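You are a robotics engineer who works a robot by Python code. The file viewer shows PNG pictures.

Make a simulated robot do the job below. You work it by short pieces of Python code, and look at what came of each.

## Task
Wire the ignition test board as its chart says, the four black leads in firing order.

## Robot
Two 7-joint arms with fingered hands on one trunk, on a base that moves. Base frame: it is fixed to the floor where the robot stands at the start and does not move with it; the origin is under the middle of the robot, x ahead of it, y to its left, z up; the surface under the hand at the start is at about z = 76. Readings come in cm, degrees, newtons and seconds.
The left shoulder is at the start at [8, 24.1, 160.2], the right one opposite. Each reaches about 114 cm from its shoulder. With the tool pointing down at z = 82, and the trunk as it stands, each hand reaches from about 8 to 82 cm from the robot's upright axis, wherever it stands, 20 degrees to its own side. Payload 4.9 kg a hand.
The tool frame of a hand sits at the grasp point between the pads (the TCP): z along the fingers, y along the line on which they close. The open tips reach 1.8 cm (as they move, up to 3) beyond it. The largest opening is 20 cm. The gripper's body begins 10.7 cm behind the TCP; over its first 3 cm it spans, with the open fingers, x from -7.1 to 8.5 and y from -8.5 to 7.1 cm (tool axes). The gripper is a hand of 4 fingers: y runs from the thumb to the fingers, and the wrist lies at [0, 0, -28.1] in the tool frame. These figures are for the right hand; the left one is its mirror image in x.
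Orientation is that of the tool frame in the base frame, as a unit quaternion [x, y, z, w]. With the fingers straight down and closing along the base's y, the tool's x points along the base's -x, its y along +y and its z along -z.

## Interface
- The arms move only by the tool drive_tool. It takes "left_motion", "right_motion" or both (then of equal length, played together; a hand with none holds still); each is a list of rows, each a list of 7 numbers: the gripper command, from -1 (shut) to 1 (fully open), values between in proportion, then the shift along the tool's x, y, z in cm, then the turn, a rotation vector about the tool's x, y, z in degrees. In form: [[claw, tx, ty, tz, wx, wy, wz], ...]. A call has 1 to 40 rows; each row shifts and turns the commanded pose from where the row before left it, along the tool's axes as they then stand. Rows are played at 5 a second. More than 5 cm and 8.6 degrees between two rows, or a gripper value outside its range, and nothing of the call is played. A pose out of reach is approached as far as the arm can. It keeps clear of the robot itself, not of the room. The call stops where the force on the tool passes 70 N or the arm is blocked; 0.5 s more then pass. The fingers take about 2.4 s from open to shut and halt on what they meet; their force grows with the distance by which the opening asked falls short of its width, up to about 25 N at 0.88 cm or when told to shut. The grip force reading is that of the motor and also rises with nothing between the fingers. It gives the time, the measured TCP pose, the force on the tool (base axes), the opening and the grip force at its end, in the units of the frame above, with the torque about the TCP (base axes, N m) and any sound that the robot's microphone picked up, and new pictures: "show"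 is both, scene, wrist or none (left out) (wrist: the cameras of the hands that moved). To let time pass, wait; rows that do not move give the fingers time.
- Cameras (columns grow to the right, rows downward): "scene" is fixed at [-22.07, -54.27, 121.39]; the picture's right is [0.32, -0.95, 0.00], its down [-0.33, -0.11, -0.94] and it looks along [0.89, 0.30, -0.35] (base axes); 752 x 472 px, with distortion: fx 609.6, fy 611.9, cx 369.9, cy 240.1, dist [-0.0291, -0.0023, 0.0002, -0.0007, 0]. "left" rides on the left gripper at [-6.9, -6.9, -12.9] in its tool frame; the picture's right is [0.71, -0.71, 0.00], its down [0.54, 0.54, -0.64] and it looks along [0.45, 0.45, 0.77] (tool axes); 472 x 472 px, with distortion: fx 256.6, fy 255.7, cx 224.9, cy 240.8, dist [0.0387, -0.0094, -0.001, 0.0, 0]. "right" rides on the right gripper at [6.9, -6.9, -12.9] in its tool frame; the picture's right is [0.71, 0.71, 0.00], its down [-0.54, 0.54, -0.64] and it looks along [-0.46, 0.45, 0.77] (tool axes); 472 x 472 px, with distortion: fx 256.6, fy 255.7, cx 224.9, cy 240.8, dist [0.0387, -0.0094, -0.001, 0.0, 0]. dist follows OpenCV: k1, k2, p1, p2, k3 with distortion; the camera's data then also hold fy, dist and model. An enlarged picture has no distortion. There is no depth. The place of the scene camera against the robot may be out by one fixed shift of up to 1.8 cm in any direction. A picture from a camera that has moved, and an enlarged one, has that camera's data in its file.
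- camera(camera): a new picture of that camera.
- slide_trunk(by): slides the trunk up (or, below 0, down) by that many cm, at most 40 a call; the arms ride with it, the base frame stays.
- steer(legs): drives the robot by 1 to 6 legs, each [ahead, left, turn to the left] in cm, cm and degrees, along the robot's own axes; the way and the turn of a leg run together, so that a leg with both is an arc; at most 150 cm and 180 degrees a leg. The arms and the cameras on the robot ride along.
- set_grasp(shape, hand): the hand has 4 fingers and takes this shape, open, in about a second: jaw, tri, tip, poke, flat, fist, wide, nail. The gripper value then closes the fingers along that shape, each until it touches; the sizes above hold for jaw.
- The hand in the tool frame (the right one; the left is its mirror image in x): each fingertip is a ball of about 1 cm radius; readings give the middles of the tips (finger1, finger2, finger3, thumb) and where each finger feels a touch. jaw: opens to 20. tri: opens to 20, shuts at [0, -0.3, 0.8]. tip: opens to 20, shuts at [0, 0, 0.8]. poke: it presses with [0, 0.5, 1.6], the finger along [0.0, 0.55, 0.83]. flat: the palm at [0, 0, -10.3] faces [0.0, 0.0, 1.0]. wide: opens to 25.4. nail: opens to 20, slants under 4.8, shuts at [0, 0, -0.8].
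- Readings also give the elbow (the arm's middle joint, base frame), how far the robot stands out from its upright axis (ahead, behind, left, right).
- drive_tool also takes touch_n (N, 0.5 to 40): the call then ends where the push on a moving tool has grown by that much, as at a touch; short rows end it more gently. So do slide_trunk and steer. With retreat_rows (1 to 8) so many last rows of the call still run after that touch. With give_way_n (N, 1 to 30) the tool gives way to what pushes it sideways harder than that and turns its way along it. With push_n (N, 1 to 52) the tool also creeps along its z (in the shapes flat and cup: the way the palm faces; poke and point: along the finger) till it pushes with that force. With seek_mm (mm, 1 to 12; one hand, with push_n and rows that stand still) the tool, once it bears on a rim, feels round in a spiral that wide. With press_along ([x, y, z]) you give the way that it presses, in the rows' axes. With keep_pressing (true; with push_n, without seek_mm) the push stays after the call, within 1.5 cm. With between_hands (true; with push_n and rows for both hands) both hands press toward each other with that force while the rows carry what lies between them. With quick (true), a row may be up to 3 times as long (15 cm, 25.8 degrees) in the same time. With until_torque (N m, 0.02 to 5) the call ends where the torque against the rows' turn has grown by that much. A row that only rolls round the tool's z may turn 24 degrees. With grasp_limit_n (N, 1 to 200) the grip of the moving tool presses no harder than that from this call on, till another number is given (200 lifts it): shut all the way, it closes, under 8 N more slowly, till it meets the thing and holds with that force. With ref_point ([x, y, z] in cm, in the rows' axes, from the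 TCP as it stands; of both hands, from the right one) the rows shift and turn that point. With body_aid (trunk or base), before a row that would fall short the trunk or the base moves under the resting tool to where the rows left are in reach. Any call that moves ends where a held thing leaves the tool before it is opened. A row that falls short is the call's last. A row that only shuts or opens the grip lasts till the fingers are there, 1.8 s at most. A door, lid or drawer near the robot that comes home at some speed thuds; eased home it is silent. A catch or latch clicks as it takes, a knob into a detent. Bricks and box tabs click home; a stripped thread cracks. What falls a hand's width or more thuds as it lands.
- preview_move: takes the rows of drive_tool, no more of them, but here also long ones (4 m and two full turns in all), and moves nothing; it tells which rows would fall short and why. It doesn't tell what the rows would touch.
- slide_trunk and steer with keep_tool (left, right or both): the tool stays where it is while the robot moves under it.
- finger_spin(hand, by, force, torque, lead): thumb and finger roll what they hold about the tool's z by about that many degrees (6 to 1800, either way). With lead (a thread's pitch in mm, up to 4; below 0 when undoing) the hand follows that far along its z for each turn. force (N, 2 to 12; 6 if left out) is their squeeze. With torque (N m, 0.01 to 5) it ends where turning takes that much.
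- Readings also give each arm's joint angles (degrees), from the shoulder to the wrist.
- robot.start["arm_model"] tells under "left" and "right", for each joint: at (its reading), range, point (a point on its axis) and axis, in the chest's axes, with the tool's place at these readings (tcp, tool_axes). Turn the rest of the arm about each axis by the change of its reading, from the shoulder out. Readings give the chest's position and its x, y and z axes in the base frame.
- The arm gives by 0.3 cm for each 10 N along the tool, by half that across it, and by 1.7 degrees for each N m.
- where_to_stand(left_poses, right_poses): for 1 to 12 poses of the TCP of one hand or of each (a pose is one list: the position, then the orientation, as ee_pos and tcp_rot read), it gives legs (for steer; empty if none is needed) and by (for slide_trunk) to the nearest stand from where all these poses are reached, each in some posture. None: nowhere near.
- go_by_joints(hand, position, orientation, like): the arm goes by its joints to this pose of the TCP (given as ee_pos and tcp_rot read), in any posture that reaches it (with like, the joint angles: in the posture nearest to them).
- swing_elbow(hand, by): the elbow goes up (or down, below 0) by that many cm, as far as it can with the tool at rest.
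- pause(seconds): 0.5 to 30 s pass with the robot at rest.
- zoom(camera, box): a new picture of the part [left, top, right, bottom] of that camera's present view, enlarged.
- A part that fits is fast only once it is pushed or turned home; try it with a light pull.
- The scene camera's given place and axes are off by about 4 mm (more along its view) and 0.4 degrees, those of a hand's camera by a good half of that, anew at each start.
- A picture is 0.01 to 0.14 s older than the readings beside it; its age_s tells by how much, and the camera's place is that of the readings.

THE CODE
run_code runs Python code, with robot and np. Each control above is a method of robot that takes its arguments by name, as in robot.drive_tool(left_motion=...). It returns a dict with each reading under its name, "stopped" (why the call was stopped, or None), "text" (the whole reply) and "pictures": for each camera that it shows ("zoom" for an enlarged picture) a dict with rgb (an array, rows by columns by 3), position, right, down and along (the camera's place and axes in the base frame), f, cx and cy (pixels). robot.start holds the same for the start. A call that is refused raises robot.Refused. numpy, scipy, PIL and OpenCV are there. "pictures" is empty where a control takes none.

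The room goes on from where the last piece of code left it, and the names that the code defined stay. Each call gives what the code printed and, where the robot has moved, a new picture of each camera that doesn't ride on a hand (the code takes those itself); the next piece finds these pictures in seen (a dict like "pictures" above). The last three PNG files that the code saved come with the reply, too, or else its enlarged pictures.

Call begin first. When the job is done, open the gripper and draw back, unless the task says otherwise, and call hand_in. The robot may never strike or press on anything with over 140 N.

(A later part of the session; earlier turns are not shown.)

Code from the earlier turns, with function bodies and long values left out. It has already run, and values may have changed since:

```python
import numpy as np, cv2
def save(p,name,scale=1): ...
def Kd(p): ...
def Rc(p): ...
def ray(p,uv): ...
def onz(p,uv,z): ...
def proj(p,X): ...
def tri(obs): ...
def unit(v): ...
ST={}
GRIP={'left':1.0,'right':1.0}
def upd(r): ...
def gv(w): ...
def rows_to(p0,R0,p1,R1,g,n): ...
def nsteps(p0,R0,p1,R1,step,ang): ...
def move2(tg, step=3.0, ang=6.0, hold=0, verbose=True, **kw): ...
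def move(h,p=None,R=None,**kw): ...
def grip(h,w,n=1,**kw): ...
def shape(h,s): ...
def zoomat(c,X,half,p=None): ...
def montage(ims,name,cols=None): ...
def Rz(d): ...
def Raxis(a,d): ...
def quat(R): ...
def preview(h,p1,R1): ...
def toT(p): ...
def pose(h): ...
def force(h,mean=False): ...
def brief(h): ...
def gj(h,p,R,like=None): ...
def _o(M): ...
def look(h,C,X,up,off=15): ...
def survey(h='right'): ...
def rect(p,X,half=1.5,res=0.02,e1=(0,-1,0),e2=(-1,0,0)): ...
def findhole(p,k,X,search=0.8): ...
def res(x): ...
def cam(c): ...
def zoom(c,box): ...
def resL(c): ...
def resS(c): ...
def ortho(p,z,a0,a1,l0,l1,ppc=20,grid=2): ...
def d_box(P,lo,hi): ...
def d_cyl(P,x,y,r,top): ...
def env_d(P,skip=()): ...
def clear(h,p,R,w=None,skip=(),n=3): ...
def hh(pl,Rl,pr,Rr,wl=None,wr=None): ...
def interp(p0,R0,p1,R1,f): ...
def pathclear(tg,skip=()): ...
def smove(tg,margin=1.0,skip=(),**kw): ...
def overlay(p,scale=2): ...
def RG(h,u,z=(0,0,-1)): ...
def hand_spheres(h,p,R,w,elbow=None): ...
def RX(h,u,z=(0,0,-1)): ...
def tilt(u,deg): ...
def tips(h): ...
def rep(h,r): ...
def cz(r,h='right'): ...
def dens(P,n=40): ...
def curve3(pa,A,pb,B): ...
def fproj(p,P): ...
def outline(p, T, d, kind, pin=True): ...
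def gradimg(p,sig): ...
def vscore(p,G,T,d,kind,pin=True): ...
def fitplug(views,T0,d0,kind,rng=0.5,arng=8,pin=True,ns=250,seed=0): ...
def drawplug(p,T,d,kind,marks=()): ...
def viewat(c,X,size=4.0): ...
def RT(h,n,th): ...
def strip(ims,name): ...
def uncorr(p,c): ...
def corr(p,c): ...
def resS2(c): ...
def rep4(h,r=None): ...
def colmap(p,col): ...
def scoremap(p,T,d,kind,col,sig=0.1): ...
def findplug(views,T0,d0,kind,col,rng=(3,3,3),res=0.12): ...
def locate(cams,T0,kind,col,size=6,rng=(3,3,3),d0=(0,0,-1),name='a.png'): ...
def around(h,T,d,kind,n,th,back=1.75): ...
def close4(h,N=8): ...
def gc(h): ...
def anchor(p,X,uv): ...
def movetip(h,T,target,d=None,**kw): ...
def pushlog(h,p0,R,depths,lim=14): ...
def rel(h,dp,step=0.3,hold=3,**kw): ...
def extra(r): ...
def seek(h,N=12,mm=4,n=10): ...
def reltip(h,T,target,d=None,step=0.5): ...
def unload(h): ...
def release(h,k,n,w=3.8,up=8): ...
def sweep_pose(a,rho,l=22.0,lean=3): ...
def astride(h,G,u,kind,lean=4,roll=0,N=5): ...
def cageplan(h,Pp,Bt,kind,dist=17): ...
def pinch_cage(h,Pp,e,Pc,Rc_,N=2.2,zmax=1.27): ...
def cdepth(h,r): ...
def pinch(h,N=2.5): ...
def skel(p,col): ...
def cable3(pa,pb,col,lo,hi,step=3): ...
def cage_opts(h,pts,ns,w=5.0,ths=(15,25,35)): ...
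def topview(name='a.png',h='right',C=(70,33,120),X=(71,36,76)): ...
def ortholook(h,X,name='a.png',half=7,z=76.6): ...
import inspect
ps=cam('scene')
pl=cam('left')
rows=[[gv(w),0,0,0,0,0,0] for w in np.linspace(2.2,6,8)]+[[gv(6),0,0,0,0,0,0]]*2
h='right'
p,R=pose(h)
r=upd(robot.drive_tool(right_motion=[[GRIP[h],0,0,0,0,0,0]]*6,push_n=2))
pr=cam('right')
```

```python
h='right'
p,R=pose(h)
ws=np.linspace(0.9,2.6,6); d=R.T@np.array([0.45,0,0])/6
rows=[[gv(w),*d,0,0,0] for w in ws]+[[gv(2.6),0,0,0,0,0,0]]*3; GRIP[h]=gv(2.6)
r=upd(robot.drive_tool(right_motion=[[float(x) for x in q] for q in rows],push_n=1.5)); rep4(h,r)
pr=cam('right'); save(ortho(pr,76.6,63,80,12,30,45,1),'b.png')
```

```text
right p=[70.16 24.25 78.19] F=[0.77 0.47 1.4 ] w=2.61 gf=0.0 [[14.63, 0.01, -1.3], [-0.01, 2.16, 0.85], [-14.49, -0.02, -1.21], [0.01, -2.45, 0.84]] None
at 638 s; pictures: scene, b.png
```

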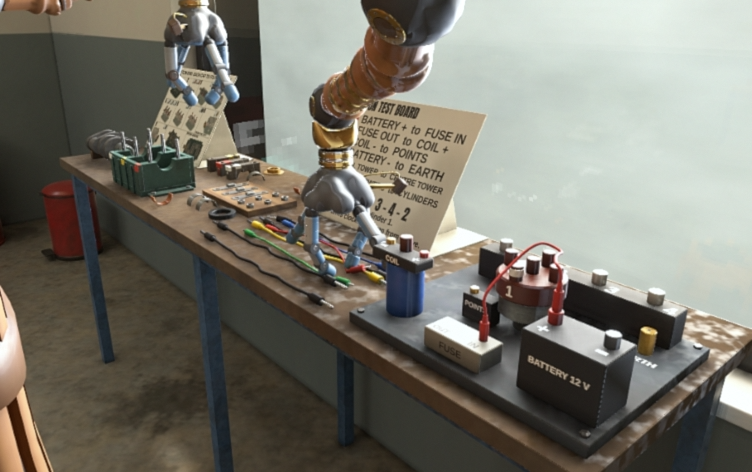

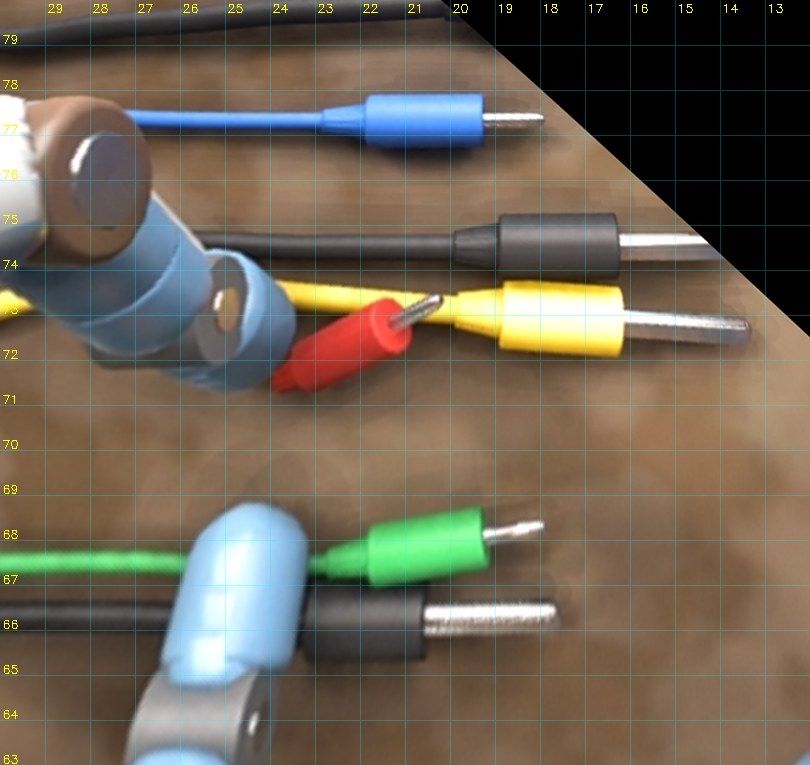

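```python
h='right'
p,R=pose(h)
move(h,p+[0,0,2.0],R,step=0.4,verbose=False)
move(h,[71.5,23,83],R,step=1.5,hold=3,verbose=False)
grip(h,5,n=3)
pr=viewat('right',[71.5,22,76.6],7); save(ortho(pr,76.6,64,79,13,30,50,1),'b.png')
ps=viewat('scene',[71.5,22,76.8],6); save(ps,'a.png')
```

```text
at 642 s; pictures: scene, b.png, a.png
```

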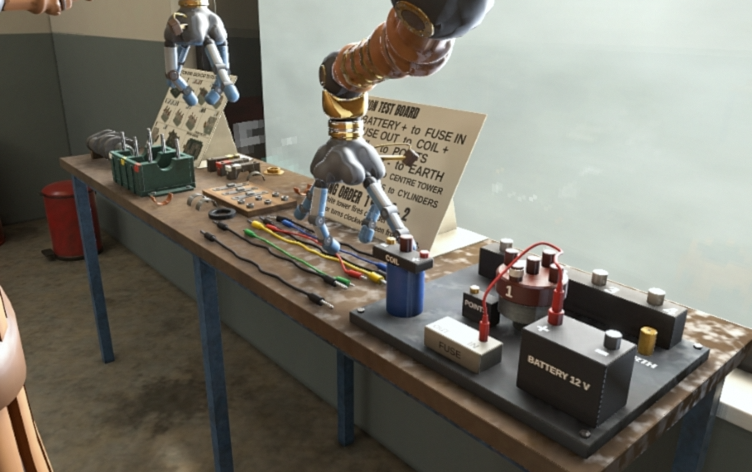

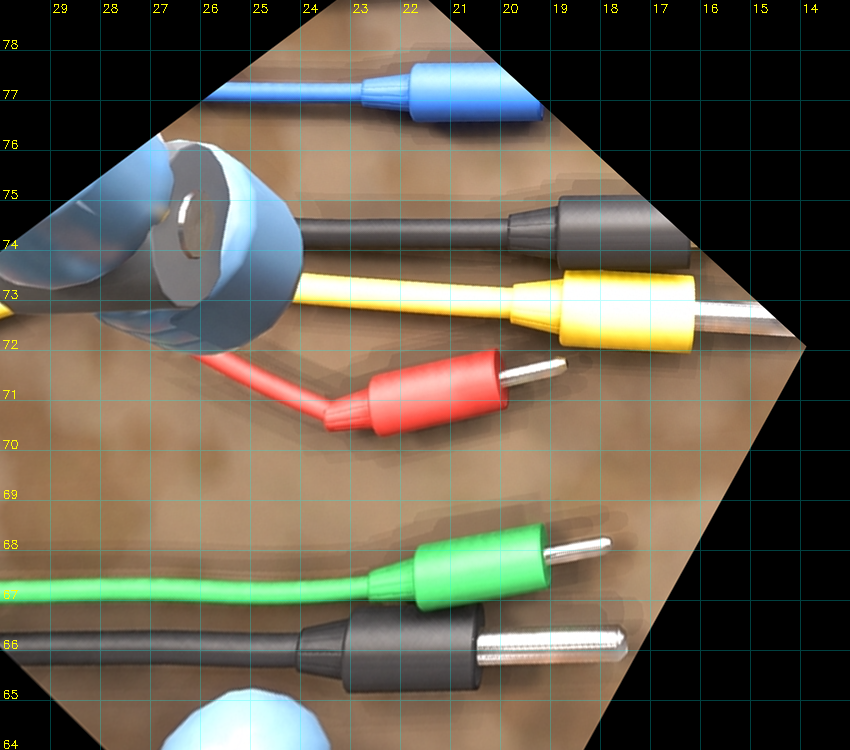

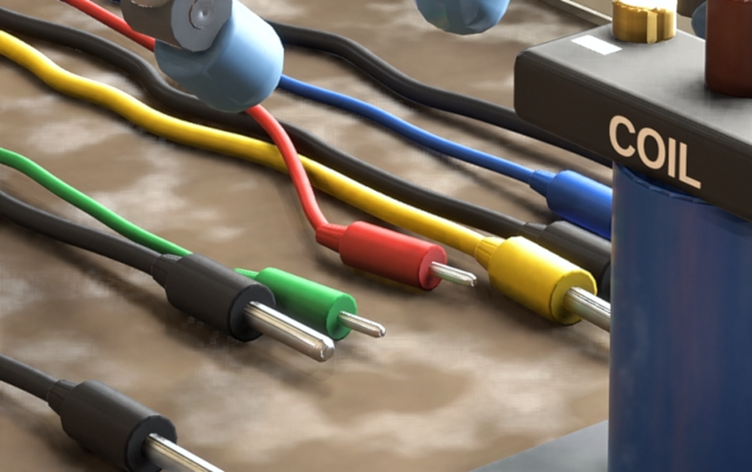

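```python
h='right'
p,R=pose(h)
grip(h,12,n=4)
smove({h:([71.5,33,92],R)},step=2.5,hold=3,verbose=False)
pr=cam('right'); save(ortho(pr,76.6,62,84,14,58,30,2),'b.png')
ps=viewat('scene',[73,34,76.8],11); save(ps,'a.png',2)
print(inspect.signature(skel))
pr2=viewat('right',[73,33,76.6],14)
C=cable3(pr2,ps,'red',np.array([66,22,75.8]),np.array([80,52,82]),step=8)
print(np.round(C[np.argsort(C[:,1])],2).tolist())
```

```text
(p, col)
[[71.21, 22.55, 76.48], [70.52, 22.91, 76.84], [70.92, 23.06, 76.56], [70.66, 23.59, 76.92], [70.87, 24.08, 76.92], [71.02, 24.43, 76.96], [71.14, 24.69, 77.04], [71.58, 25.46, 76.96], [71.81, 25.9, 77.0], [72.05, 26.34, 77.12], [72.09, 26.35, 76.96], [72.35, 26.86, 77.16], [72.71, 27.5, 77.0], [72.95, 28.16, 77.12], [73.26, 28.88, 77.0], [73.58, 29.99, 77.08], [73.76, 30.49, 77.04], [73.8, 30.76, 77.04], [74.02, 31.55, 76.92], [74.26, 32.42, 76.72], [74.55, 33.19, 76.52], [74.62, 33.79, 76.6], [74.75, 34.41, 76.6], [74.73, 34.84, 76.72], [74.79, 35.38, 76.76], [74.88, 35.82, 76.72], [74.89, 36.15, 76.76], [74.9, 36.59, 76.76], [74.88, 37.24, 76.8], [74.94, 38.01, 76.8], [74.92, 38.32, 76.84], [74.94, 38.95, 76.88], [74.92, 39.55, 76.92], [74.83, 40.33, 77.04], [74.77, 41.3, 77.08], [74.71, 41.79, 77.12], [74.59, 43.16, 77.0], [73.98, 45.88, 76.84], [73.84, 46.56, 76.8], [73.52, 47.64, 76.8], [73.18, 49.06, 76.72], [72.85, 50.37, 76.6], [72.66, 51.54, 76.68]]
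at 645 s; pictures: scene, b.png, a.png
```

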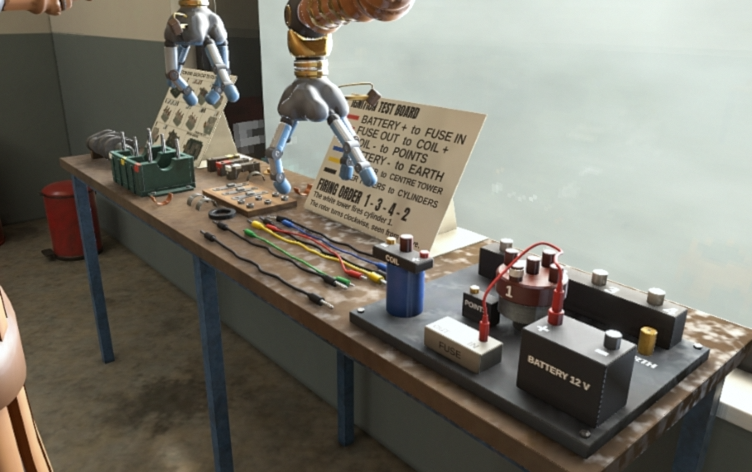

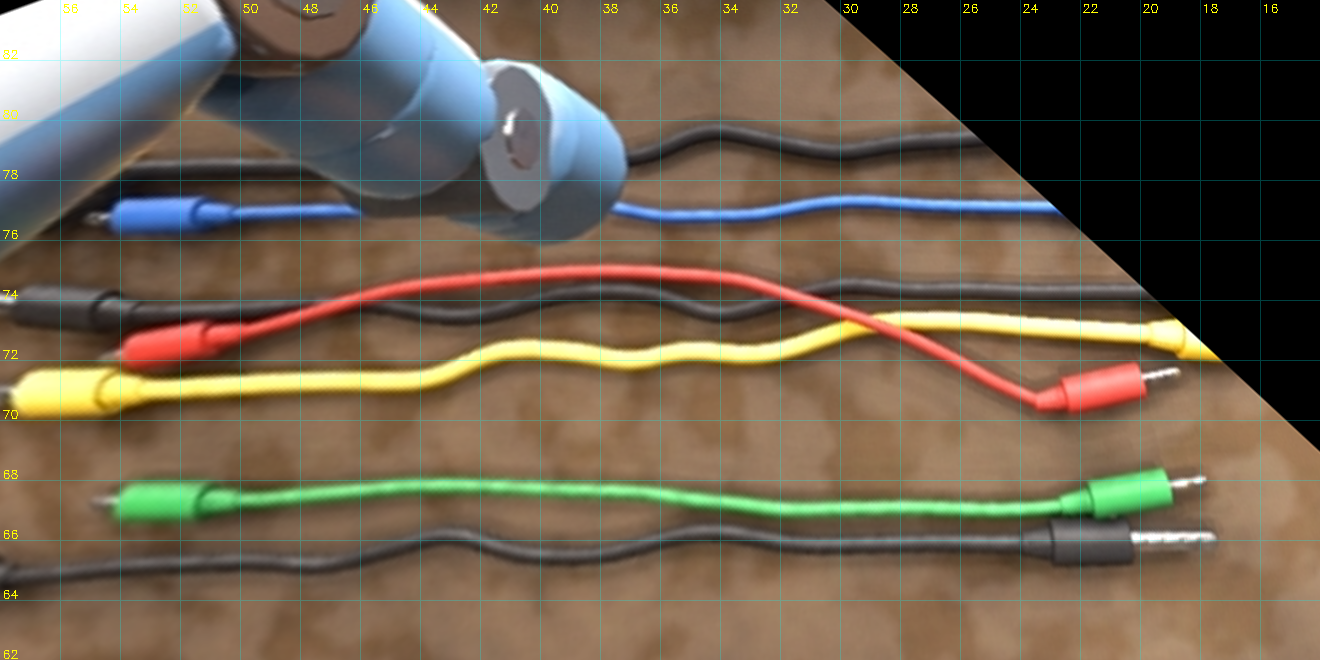

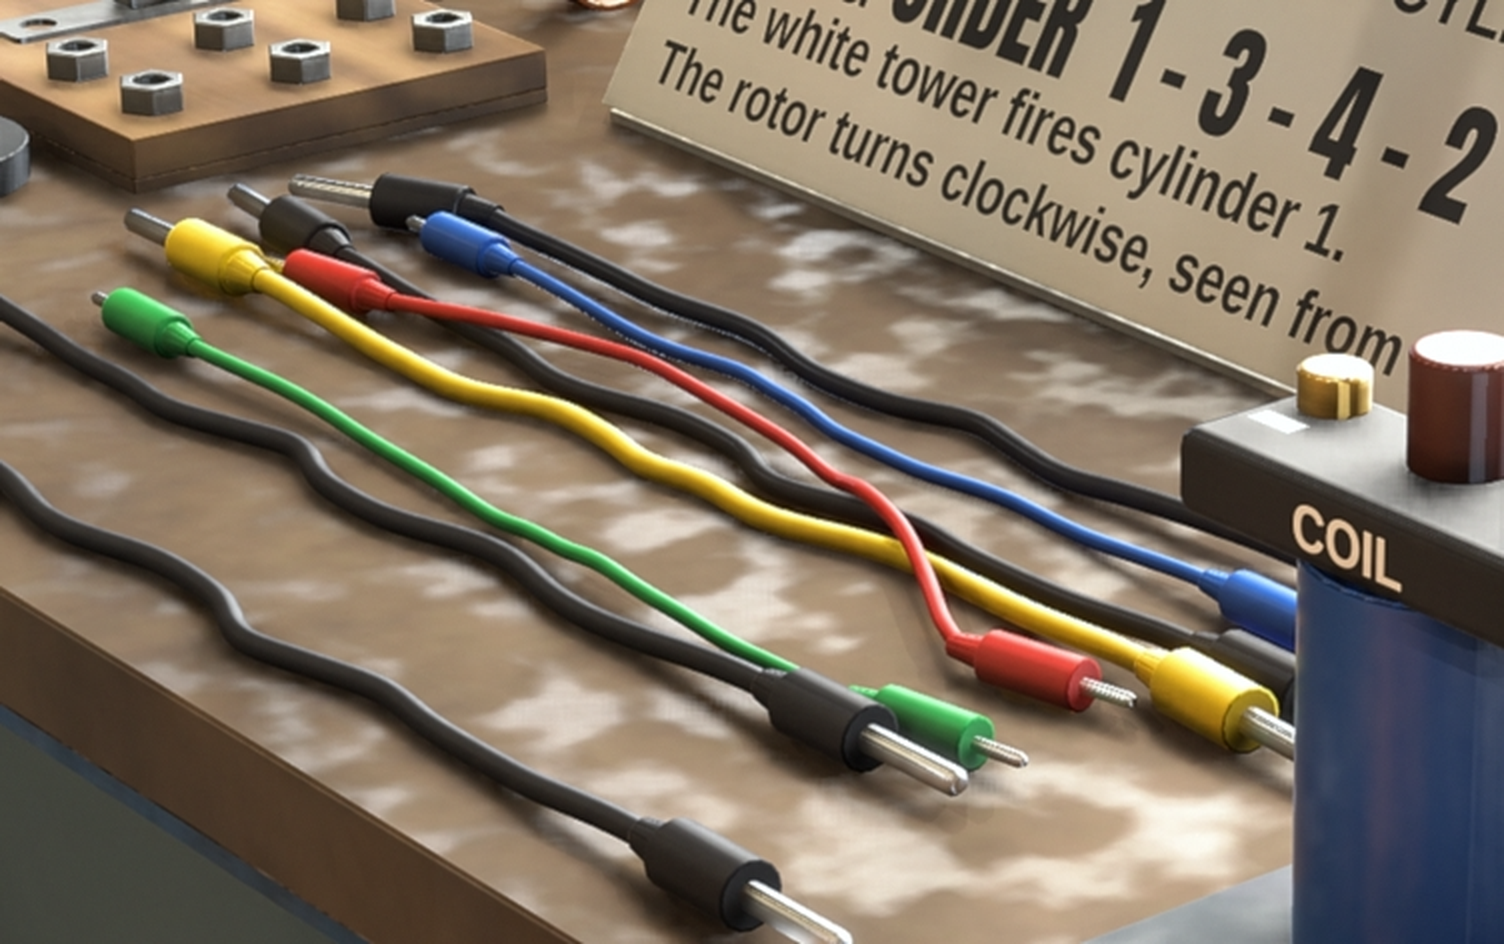

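```python
SHAPE={'left':'tip','right':'tip'}
_hs0=hand_spheres if '_hs0' not in globals() else _hs0
def hand_spheres(h,p,R,w,elbow=None):
    if SHAPE[h]!='tip': return _hs0(h,p,R,w,elbow)
    P,r=_hs0(h,p,R,w,None); keep=np.ones(len(P),bool); keep[0:15]=False; keep[30:45]=False
    pts=[(14.2,-0.6,1.1),(14.6,-1.3,1.05),(13.3,-3.3,1.05),(10.8,-6.5,1.25),(5.6,-11.5,1.4)]; S=[]
    for s in(1,-1):
        for (r0,z0,s0),(r1,z1,s1) in zip(pts[:-1],pts[1:]):
            for f in np.linspace(0,1,5): S.append([s*(r0+f*(r1-r0)),0,z0+f*(z1-z0),s0+f*(s1-s0)])
    S=np.array(S); return np.r_[P[keep],p+S[:,:3]@R.T],np.r_[r[keep],S[:,3]]
def shape(h,s):
    GRIP[h]=1.0; SHAPE[h]=s
    return upd(robot.set_grasp(shape=s,hand=h))
ps=cam('scene'); save(overlay(ps)[150:560,450:950],'a.png',2)
for l in(6.5,5.5,4.5):
  for yaw in(0,10,15,20,25,30,35):
    u=np.array([np.sin(np.radians(yaw)),-np.cos(np.radians(yaw)),0]); R=RX('right',u,tilt(u,3))
    out=[(clear('right',[a,l,80.2],R,1.5,skip=('table','board'),n=1)[0],a) for a in np.arange(74,84,0.5)]
    print(l,yaw,max(out))
```

```text
6.5 0 ((0.24, 'block'), np.float64(82.5))
6.5 10 ((0.83, 'dist'), np.float64(80.5))
6.5 15 ((1.09, 'block'), np.float64(79.5))
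6.5 20 ((1.16, 'dist'), np.float64(78.0))
6.5 25 ((1.22, 'block'), np.float64(77.0))
6.5 30 ((0.71, 'coil'), np.float64(76.0))
6.5 35 ((0.52, 'block'), np.float64(83.5))
5.5 0 ((-0.75, 'block'), np.float64(82.0))
5.5 10 ((0.14, 'block'), np.float64(80.5))
5.5 15 ((0.67, 'dist'), np.float64(79.5))
5.5 20 ((0.89, 'block'), np.float64(78.5))
5.5 25 ((1.0, 'dist'), np.float64(77.0))
5.5 30 ((0.77, 'coil'), np.float64(76.0))
5.5 35 ((0.53, 'block'), np.float64(75.5))
4.5 0 ((-1.52, 'block'), np.float64(82.0))
4.5 10 ((-0.51, 'dist'), np.float64(80.0))
4.5 15 ((0.26, 'block'), np.float64(79.5))
4.5 20 ((0.57, 'dist'), np.float64(78.5))
4.5 25 ((0.72, 'block'), np.float64(77.5))
4.5 30 ((0.84, 'dist'), np.float64(76.0))
4.5 35 ((0.54, 'coil'), np.float64(75.0))
at 645 s; pictures: a.png
```

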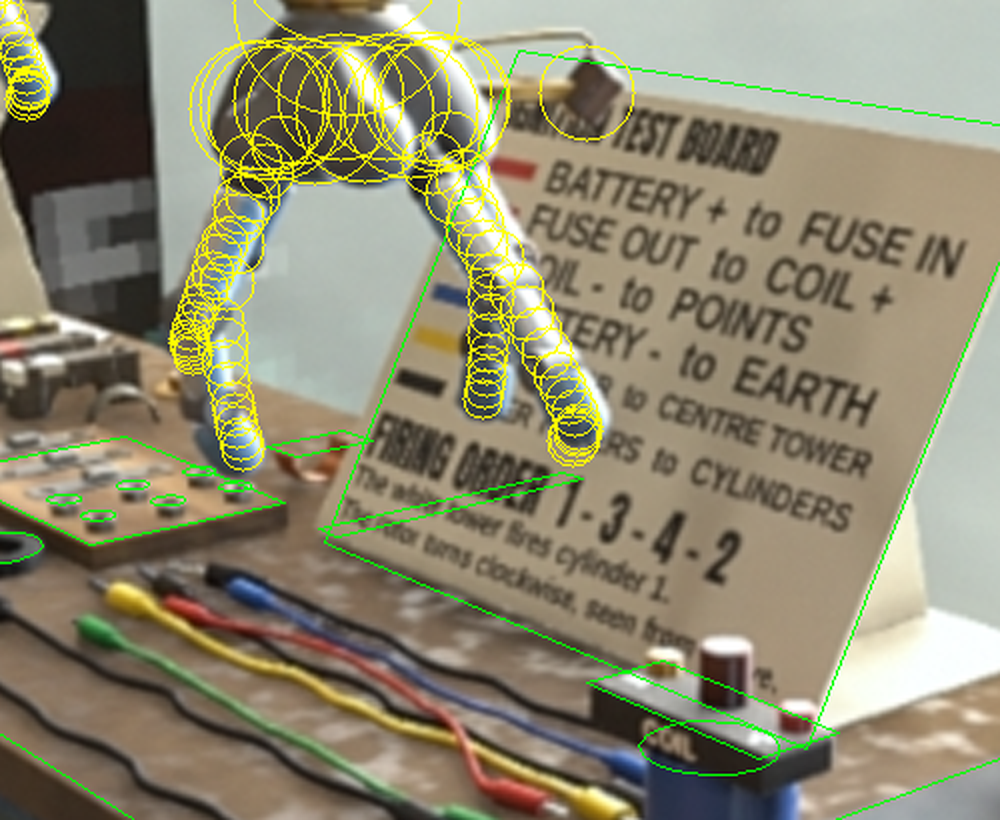

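```python
h='right'
u=unit([0.26,-0.97,0]); R=RX(h,u,tilt(u,3))
grip(h,1.4,n=4,grasp_limit_n=200)
smove({h:([70.5,22.8,82],R)},step=3,verbose=False,margin=0.3)
move(h,[70.5,22.75,79.3],R,step=1,hold=3,verbose=False)
p,_=pose(h); rel(h,np.array([70.5,22.75,78.9])-p,hold=2)
r=upd(robot.drive_tool(right_motion=[[GRIP[h],0,0,0,0,0,0]]*7,push_n=3)); rep4(h,r)
pr=viewat('right',[71.5,22,76.6],7); save(ortho(pr,76.6,65,77,15,28,60,1),'b.png')
```

```text
rel [ 0.16 -0.08 -0.47] got [ 0.22 -0.09 -0.36] F [-0.19 -0.28 -0.36] 
right p=[70.61 22.74 78.25] F=[-0.53  0.5  -0.3 ] w=1.49 gf=0.1 [[14.63, 0.01, -1.3], [-0.07, 1.62, 0.78], [-14.37, -0.06, -1.16], [0.09, -1.74, 0.86]] None
at 654 s; pictures: scene, b.png
```

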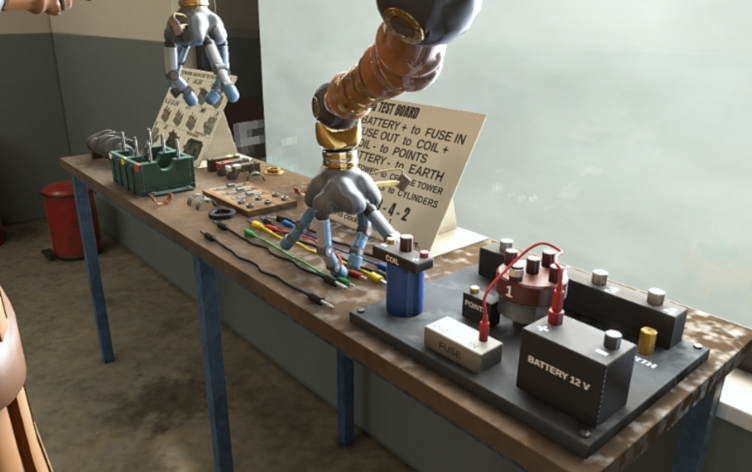

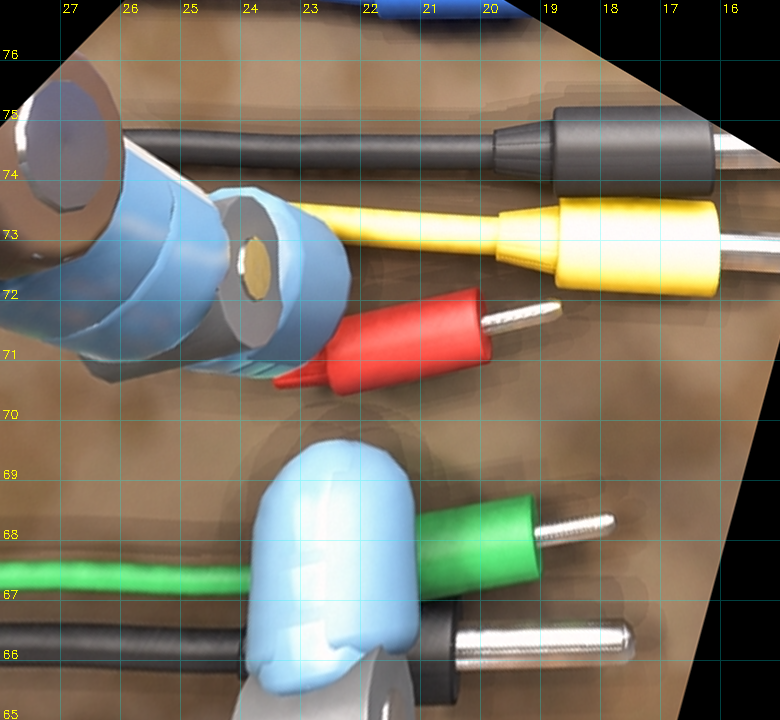

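```python
h='right'
r=upd(robot.drive_tool(right_motion=[[GRIP[h],0,0,0,0,0,0]]*6,push_n=3)); rep4(h,r)
p,R=pose(h)
rows=[]
for dp,n in(([0.55,-0.1,0],3),([0.15,-1.35,0],4)):
    rows+=[[GRIP[h],*[float(x) for x in R.T@np.array(dp)/n],0,0,0]]*n
rows+=[[GRIP[h],0,0,0,0,0,0]]*4
r=upd(robot.drive_tool(right_motion=rows,push_n=2)); rep4(h,r)
pr=viewat('right',[71.5,22,76.6],7); save(ortho(pr,76.6,65,77,15,28,60,1),'b.png')
```

```text
right p=[70.68 22.75 77.83] F=[ 0.48 -0.41  2.7 ] w=1.49 gf=0.1 [[14.63, 0.01, -1.3], [-0.07, 1.62, 0.78], [-14.37, -0.06, -1.16], [0.02, -1.54, 0.86]] [None, [-0.67, 1.39, 1.93], None, [-0.63, -1.76, 1.88]]
right p=[71.24 21.24 77.99] F=[-0.33  0.74  2.3 ] w=1.39 gf=0.1 [[14.63, 0.01, -1.3], [0.01, 1.72, 0.85], [-14.38, 0.01, -1.15], [0.02, -1.54, 0.86]] [None, [-0.63, 1.49, 1.93], None, [-0.58, -1.82, 1.99]]
at 658 s; pictures: scene, b.png
```

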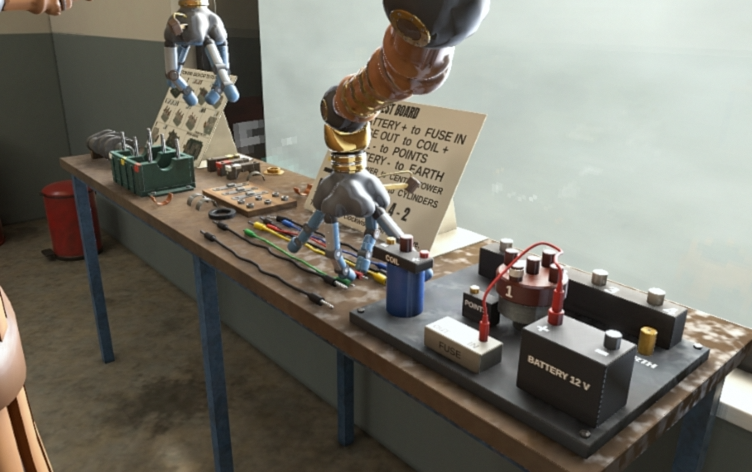

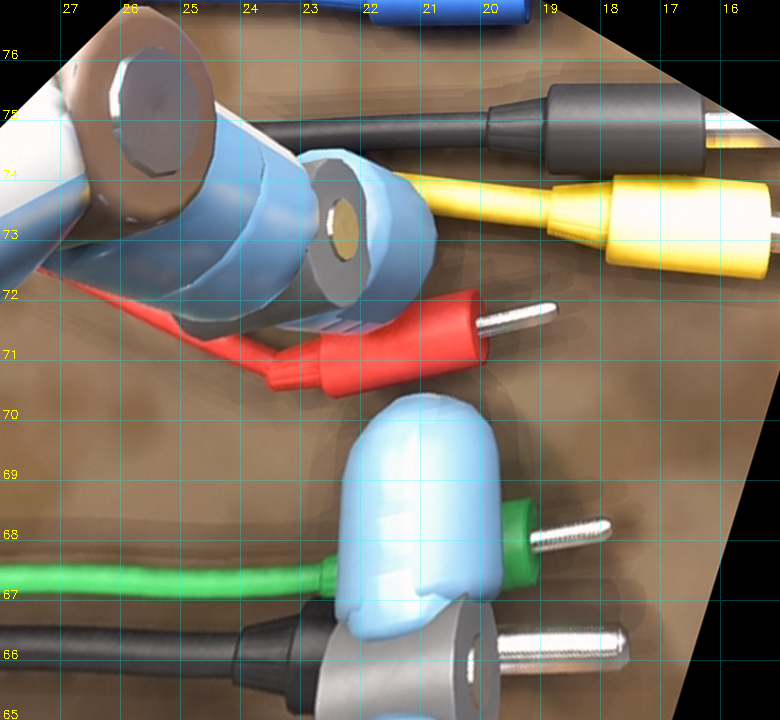

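```python
def Ryaw(h,yaw,lean=3):
    u=np.array([np.sin(np.radians(yaw)),-np.cos(np.radians(yaw)),0]); return RX(h,u,tilt(u,lean))
def wpclear(h,W,w=1.2,skip=('table','board')):
    worst=(99,'')
    for (p0,R0),(p1,R1) in zip(W[:-1],W[1:]):
        for f in np.linspace(0,1,9):
            c=clear(h,*interp(np.array(p0,float),R0,np.array(p1,float),R1,f),w,skip=skip,n=1)[0]; worst=min(worst,(c[0],c[1]+f' {np.round(p0,1)} f={f:.2f}'))
    return worst
def wprows(h,W,steps,g=None):
    rows=[]
    for (p0,R0),(p1,R1),s in zip(W[:-1],W[1:],steps):
        p0=np.array(p0,float);p1=np.array(p1,float); rows+=rows_to(p0,R0,p1,R1,GRIP[h] if g is None else g,nsteps(p0,R0,p1,R1,s,5))
    return rows
h='right'; p,R=pose(h)
W=[(p+[0,0,1.3],R),(p+[0.2,-0.3,2.4],R),([77.5,6.8,80.5],Ryaw(h,22))]
print(wpclear(h,W))
assert wpclear(h,W)[0]>0.5
r=upd(robot.drive_tool(right_motion=[[GRIP[h],0,0,0,0,0,0]]*4,push_n=5)); rep(h,r)
r=pinch(h,2.5); cd=cdepth(h,r); print('depth',cd,r['time'])
if cd is not None and cd<1.35 and not r['stopped']:
    W[0]=pose(h)
    r=upd(robot.drive_tool(right_motion=wprows(h,W,[0.7,1.8]))); rep(h,r); print(r['time'],extra(r))
    if not r['stopped']:
        r=move(h,[77.5,6.8,79.8],Ryaw(h,22),step=0.35,hold=1,verbose=False); rep(h,r)
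        r=grip(h,2.2,n=3,grasp_limit_n=200); rep(h,r)
pr=cam('right'); save(ortho(pr,77,66,86,0,30,36,2),'b.png')
save(viewat('scene',[74,16,77],10),'a.png',1.5)
```

```text
(1.01, 'plate [71.4 20.9 80.4] f=0.75')
right p=[71.23 21.23 77.98] F=[-0.07  1.47  5.3 ] w=1.38 gf=0.0 [[-0.01, 1.58, 0.82], [0.02, -1.54, 0.86]] [None, [-0.63, 1.45, 1.89], None, [-0.65, -1.86, 1.9]] None
right p=[71.22 21.19 77.99] F=[-0.07 -0.27  6.8 ] w=0.59 gf=2.3 [[-0.02, 1.34, 0.84], [0.05, -1.2, 0.73]] [None, [-0.34, 0.84, 1.59], None, [-0.29, -0.87, 1.51]] None
right p=[71.26 21.11 79.06] F=[-0.41 -1.06  0.  ] w=0.48 gf=2.4 [[-0.02, 1.34, 0.84], [0.05, -1.2, 0.73]] [None, [0.01, 0.59, 1.3], None, [-0.01, -0.45, 1.1]] None
depth 1.2 660.7
right p=[72.94 17.72 80.39] F=[-0.16  0.26 -0.1 ] w=0.0 gf=2.3 [[0.04, 1.07, 0.88], [-0.02, -0.67, 0.86]] None stopped in row 6 (right hand): the held thing left the tool; the commanded pose is now the measured one
662.3 ['stopped in row 6 (right hand): the held thing left the tool; the commanded pose is now the measured one']
at 662 s; pictures: scene, b.png, a.png
```

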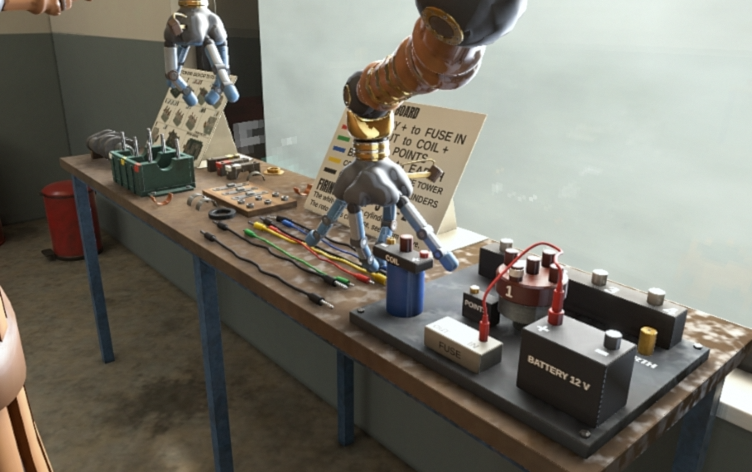

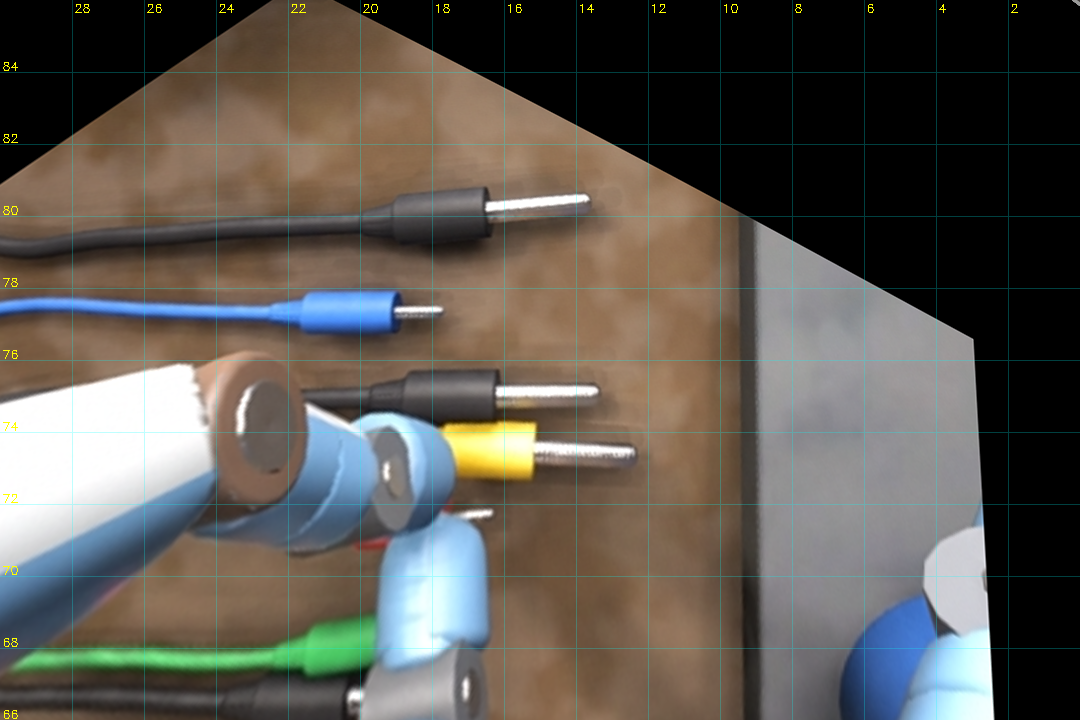

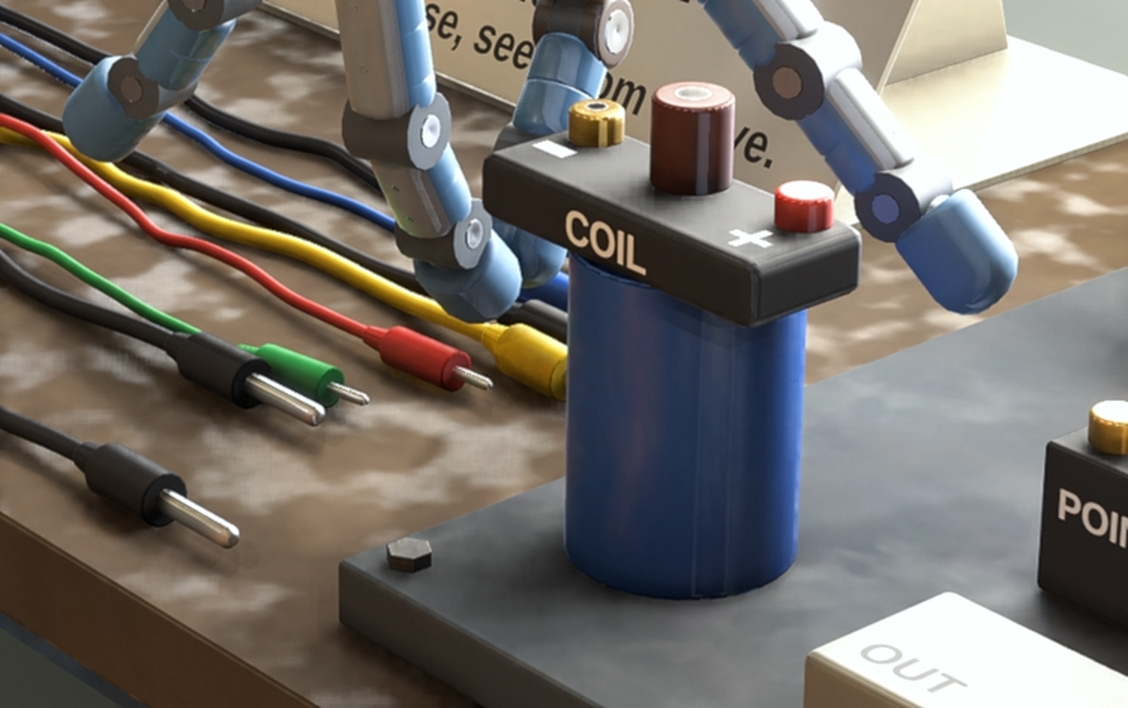

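```python
h='right'
p,R=pose(h)
move(h,p+[0,3,4],R,step=1.5,verbose=False)
smove({h:([68,26,96],Ryaw(h,-20,0))},step=3,verbose=False)
smove({h:([66,24,98],Ryaw(h,-35,0))},step=3,verbose=False)
upd(robot.set_grasp(shape='nail',hand=h)); SHAPE[h]='tip'; GRIP[h]=1
ims=[]
for w in(4.8,2.2,1.2,0):
    r=grip(h,w,n=6,grasp_limit_n=5); rep4(h,r); p,R=pose(h)
    q=viewat('scene',p+[0,0,1.0],5); im=q['rgb'].copy()
    for z in range(-4,3):
        a=proj(q,p+R@[0,-7,z]); b=proj(q,p+R@[0,7,z]); cv2.line(im,tuple(np.int32(a)),tuple(np.int32(b)),(0,255,0),1)
    for y in range(-7,8):
        a=proj(q,p+R@[0,y,-4]); b=proj(q,p+R@[0,y,2]); cv2.line(im,tuple(np.int32(a)),tuple(np.int32(b)),(0,255,0),1)
    ims.append(cv2.addWeighted(im,0.3,q['rgb'],0.7,0))
montage(ims,'a.png',2)
```

```text
right p=[66.06 24.05 98.02] F=[-0.46  0.19 -0.1 ] w=4.8 gf=0.2 [[14.65, 0.01, -1.48], [-0.02, 3.44, -0.81], [-14.63, 0.02, -1.32], [0.06, -3.4, -0.84]] None
right p=[66.06 24.05 98.02] F=[ 0.29  0.29 -0.2 ] w=2.21 gf=0.0 [[14.57, -0.02, -1.31], [-0.01, 1.96, -0.83], [-14.63, 0.02, -1.32], [0.05, -2.18, -0.81]] None
right p=[66.06 24.05 98.02] F=[0.6  0.36 0.4 ] w=1.28 gf=0.0 [[14.57, -0.02, -1.31], [0.02, 1.56, -0.89], [-14.52, 0.03, -1.26], [0.04, -1.64, -0.78]] None
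right p=[66.06 24.05 98.02] F=[-0.36  0.02 -0.3 ] w=0.0 gf=5.4 [[12.15, 0.03, 0.31], [-0.03, 0.68, -0.84], [-12.09, 0.06, 0.32], [0.0, -0.77, -0.88]] None
at 678 s; pictures: scene, a.png
```

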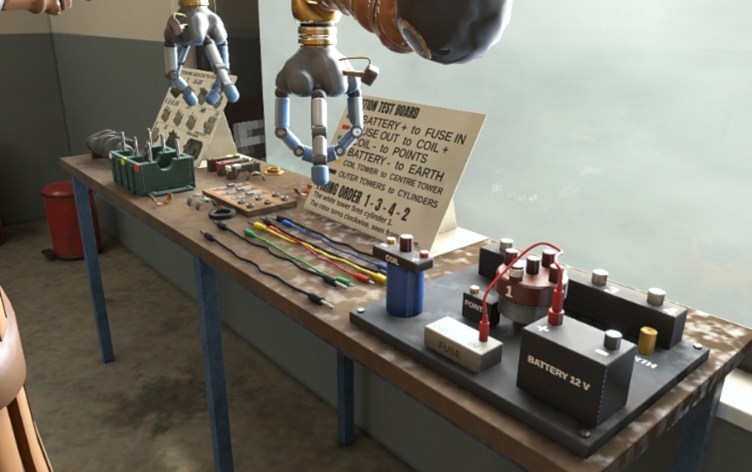

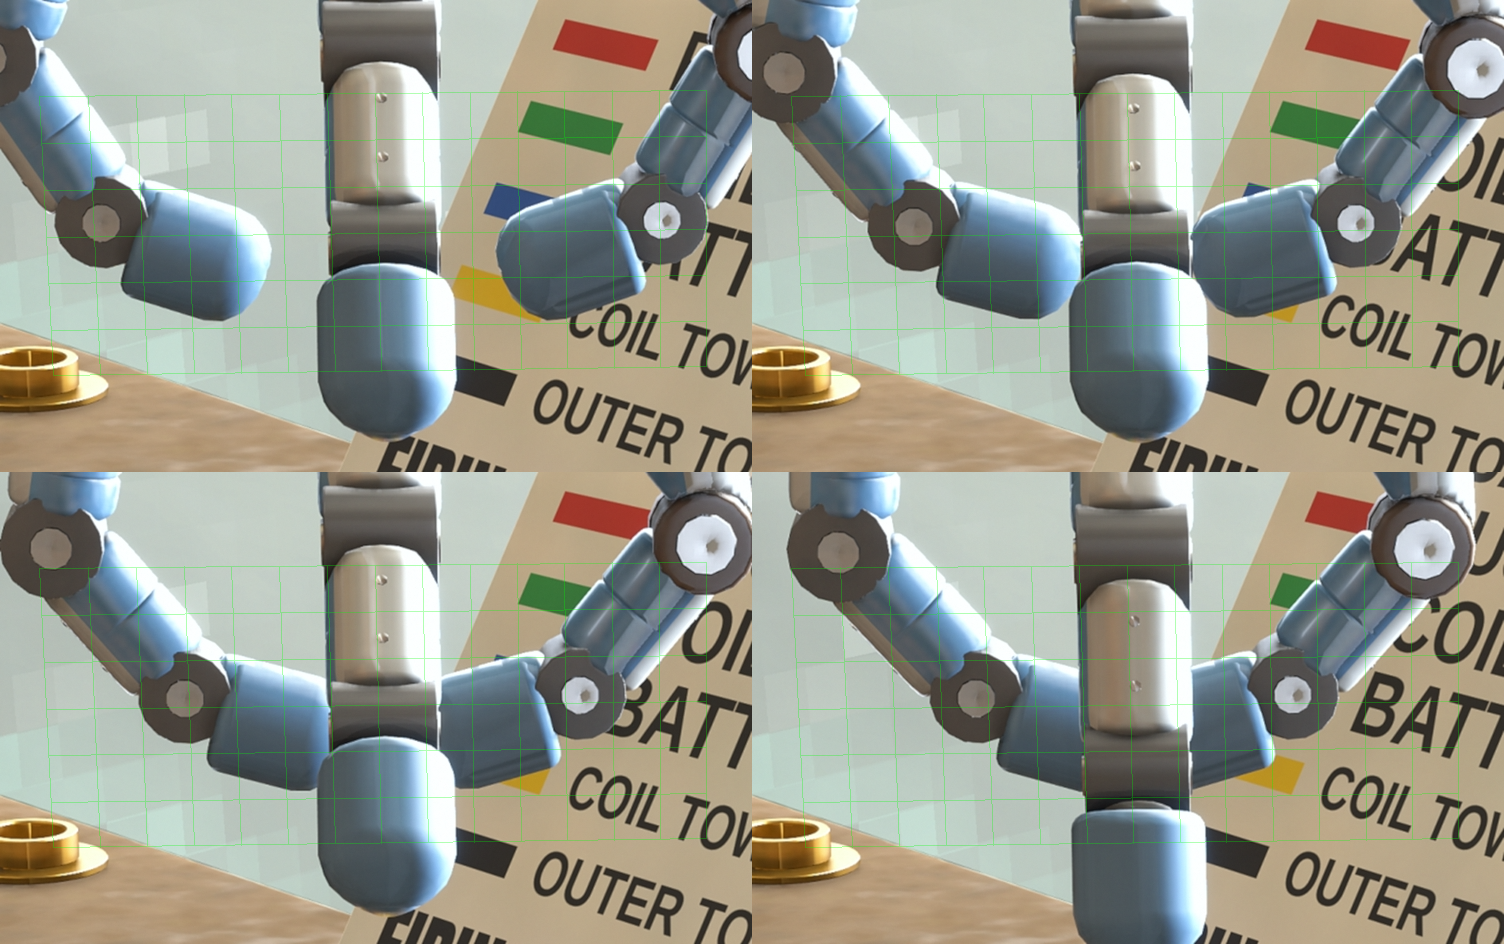

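```python
h='right'
grip(h,20,n=2,grasp_limit_n=200)
p=topview('a.png')
print(brief(h))
```

```text
right p=[ 70.42  37.54 104.5 ] F=[-0.15 -0.33 -0.2 ] w=19.96 gf=0.1 q=[-31.1, 60.7, -65.9, 50.4, 46.1, -107.8, -59.2]
at 681 s; pictures: scene, a.png
```

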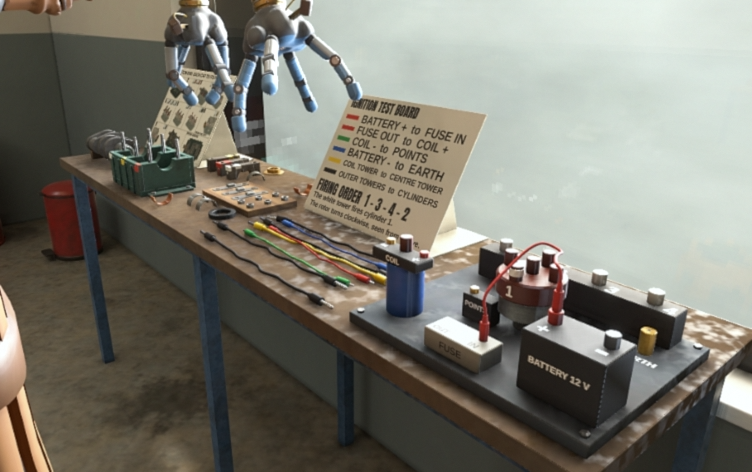

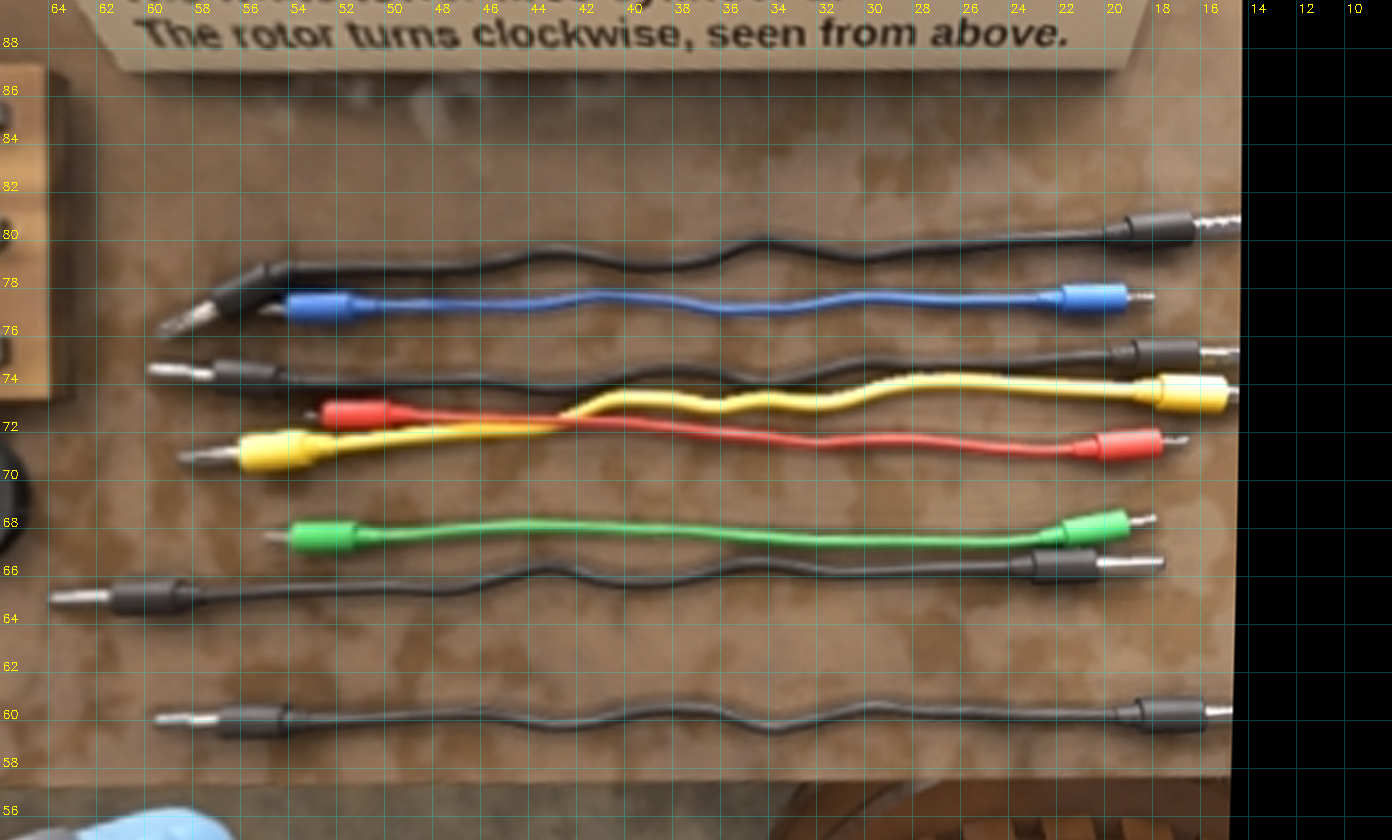

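```python
smove({'right':([66,10,108],Ryaw('right',0,0))},step=3,verbose=False)
h='left'
upd(robot.set_grasp(shape='nail',hand=h)); GRIP[h]=1
R=Ryaw(h,6,0)
grip(h,2.5,n=6,grasp_limit_n=200)
smove({h:([60,55.5,81],R)},step=3,hold=2,verbose=False)
p=viewat(h,[60,55.5,76.7],7); save(ortho(p,76.7,54,67,48,63,50,1),'b.png'); print(brief(h))
```

```text
left p=[59.73 55.24 81.11] F=[ 0.24 -0.2  -0.5 ] w=2.43 gf=0.0 q=[101.2, 46.4, -119.8, 98.4, 40.5, -75.1, 21.8]
at 692 s; pictures: scene, b.png
```

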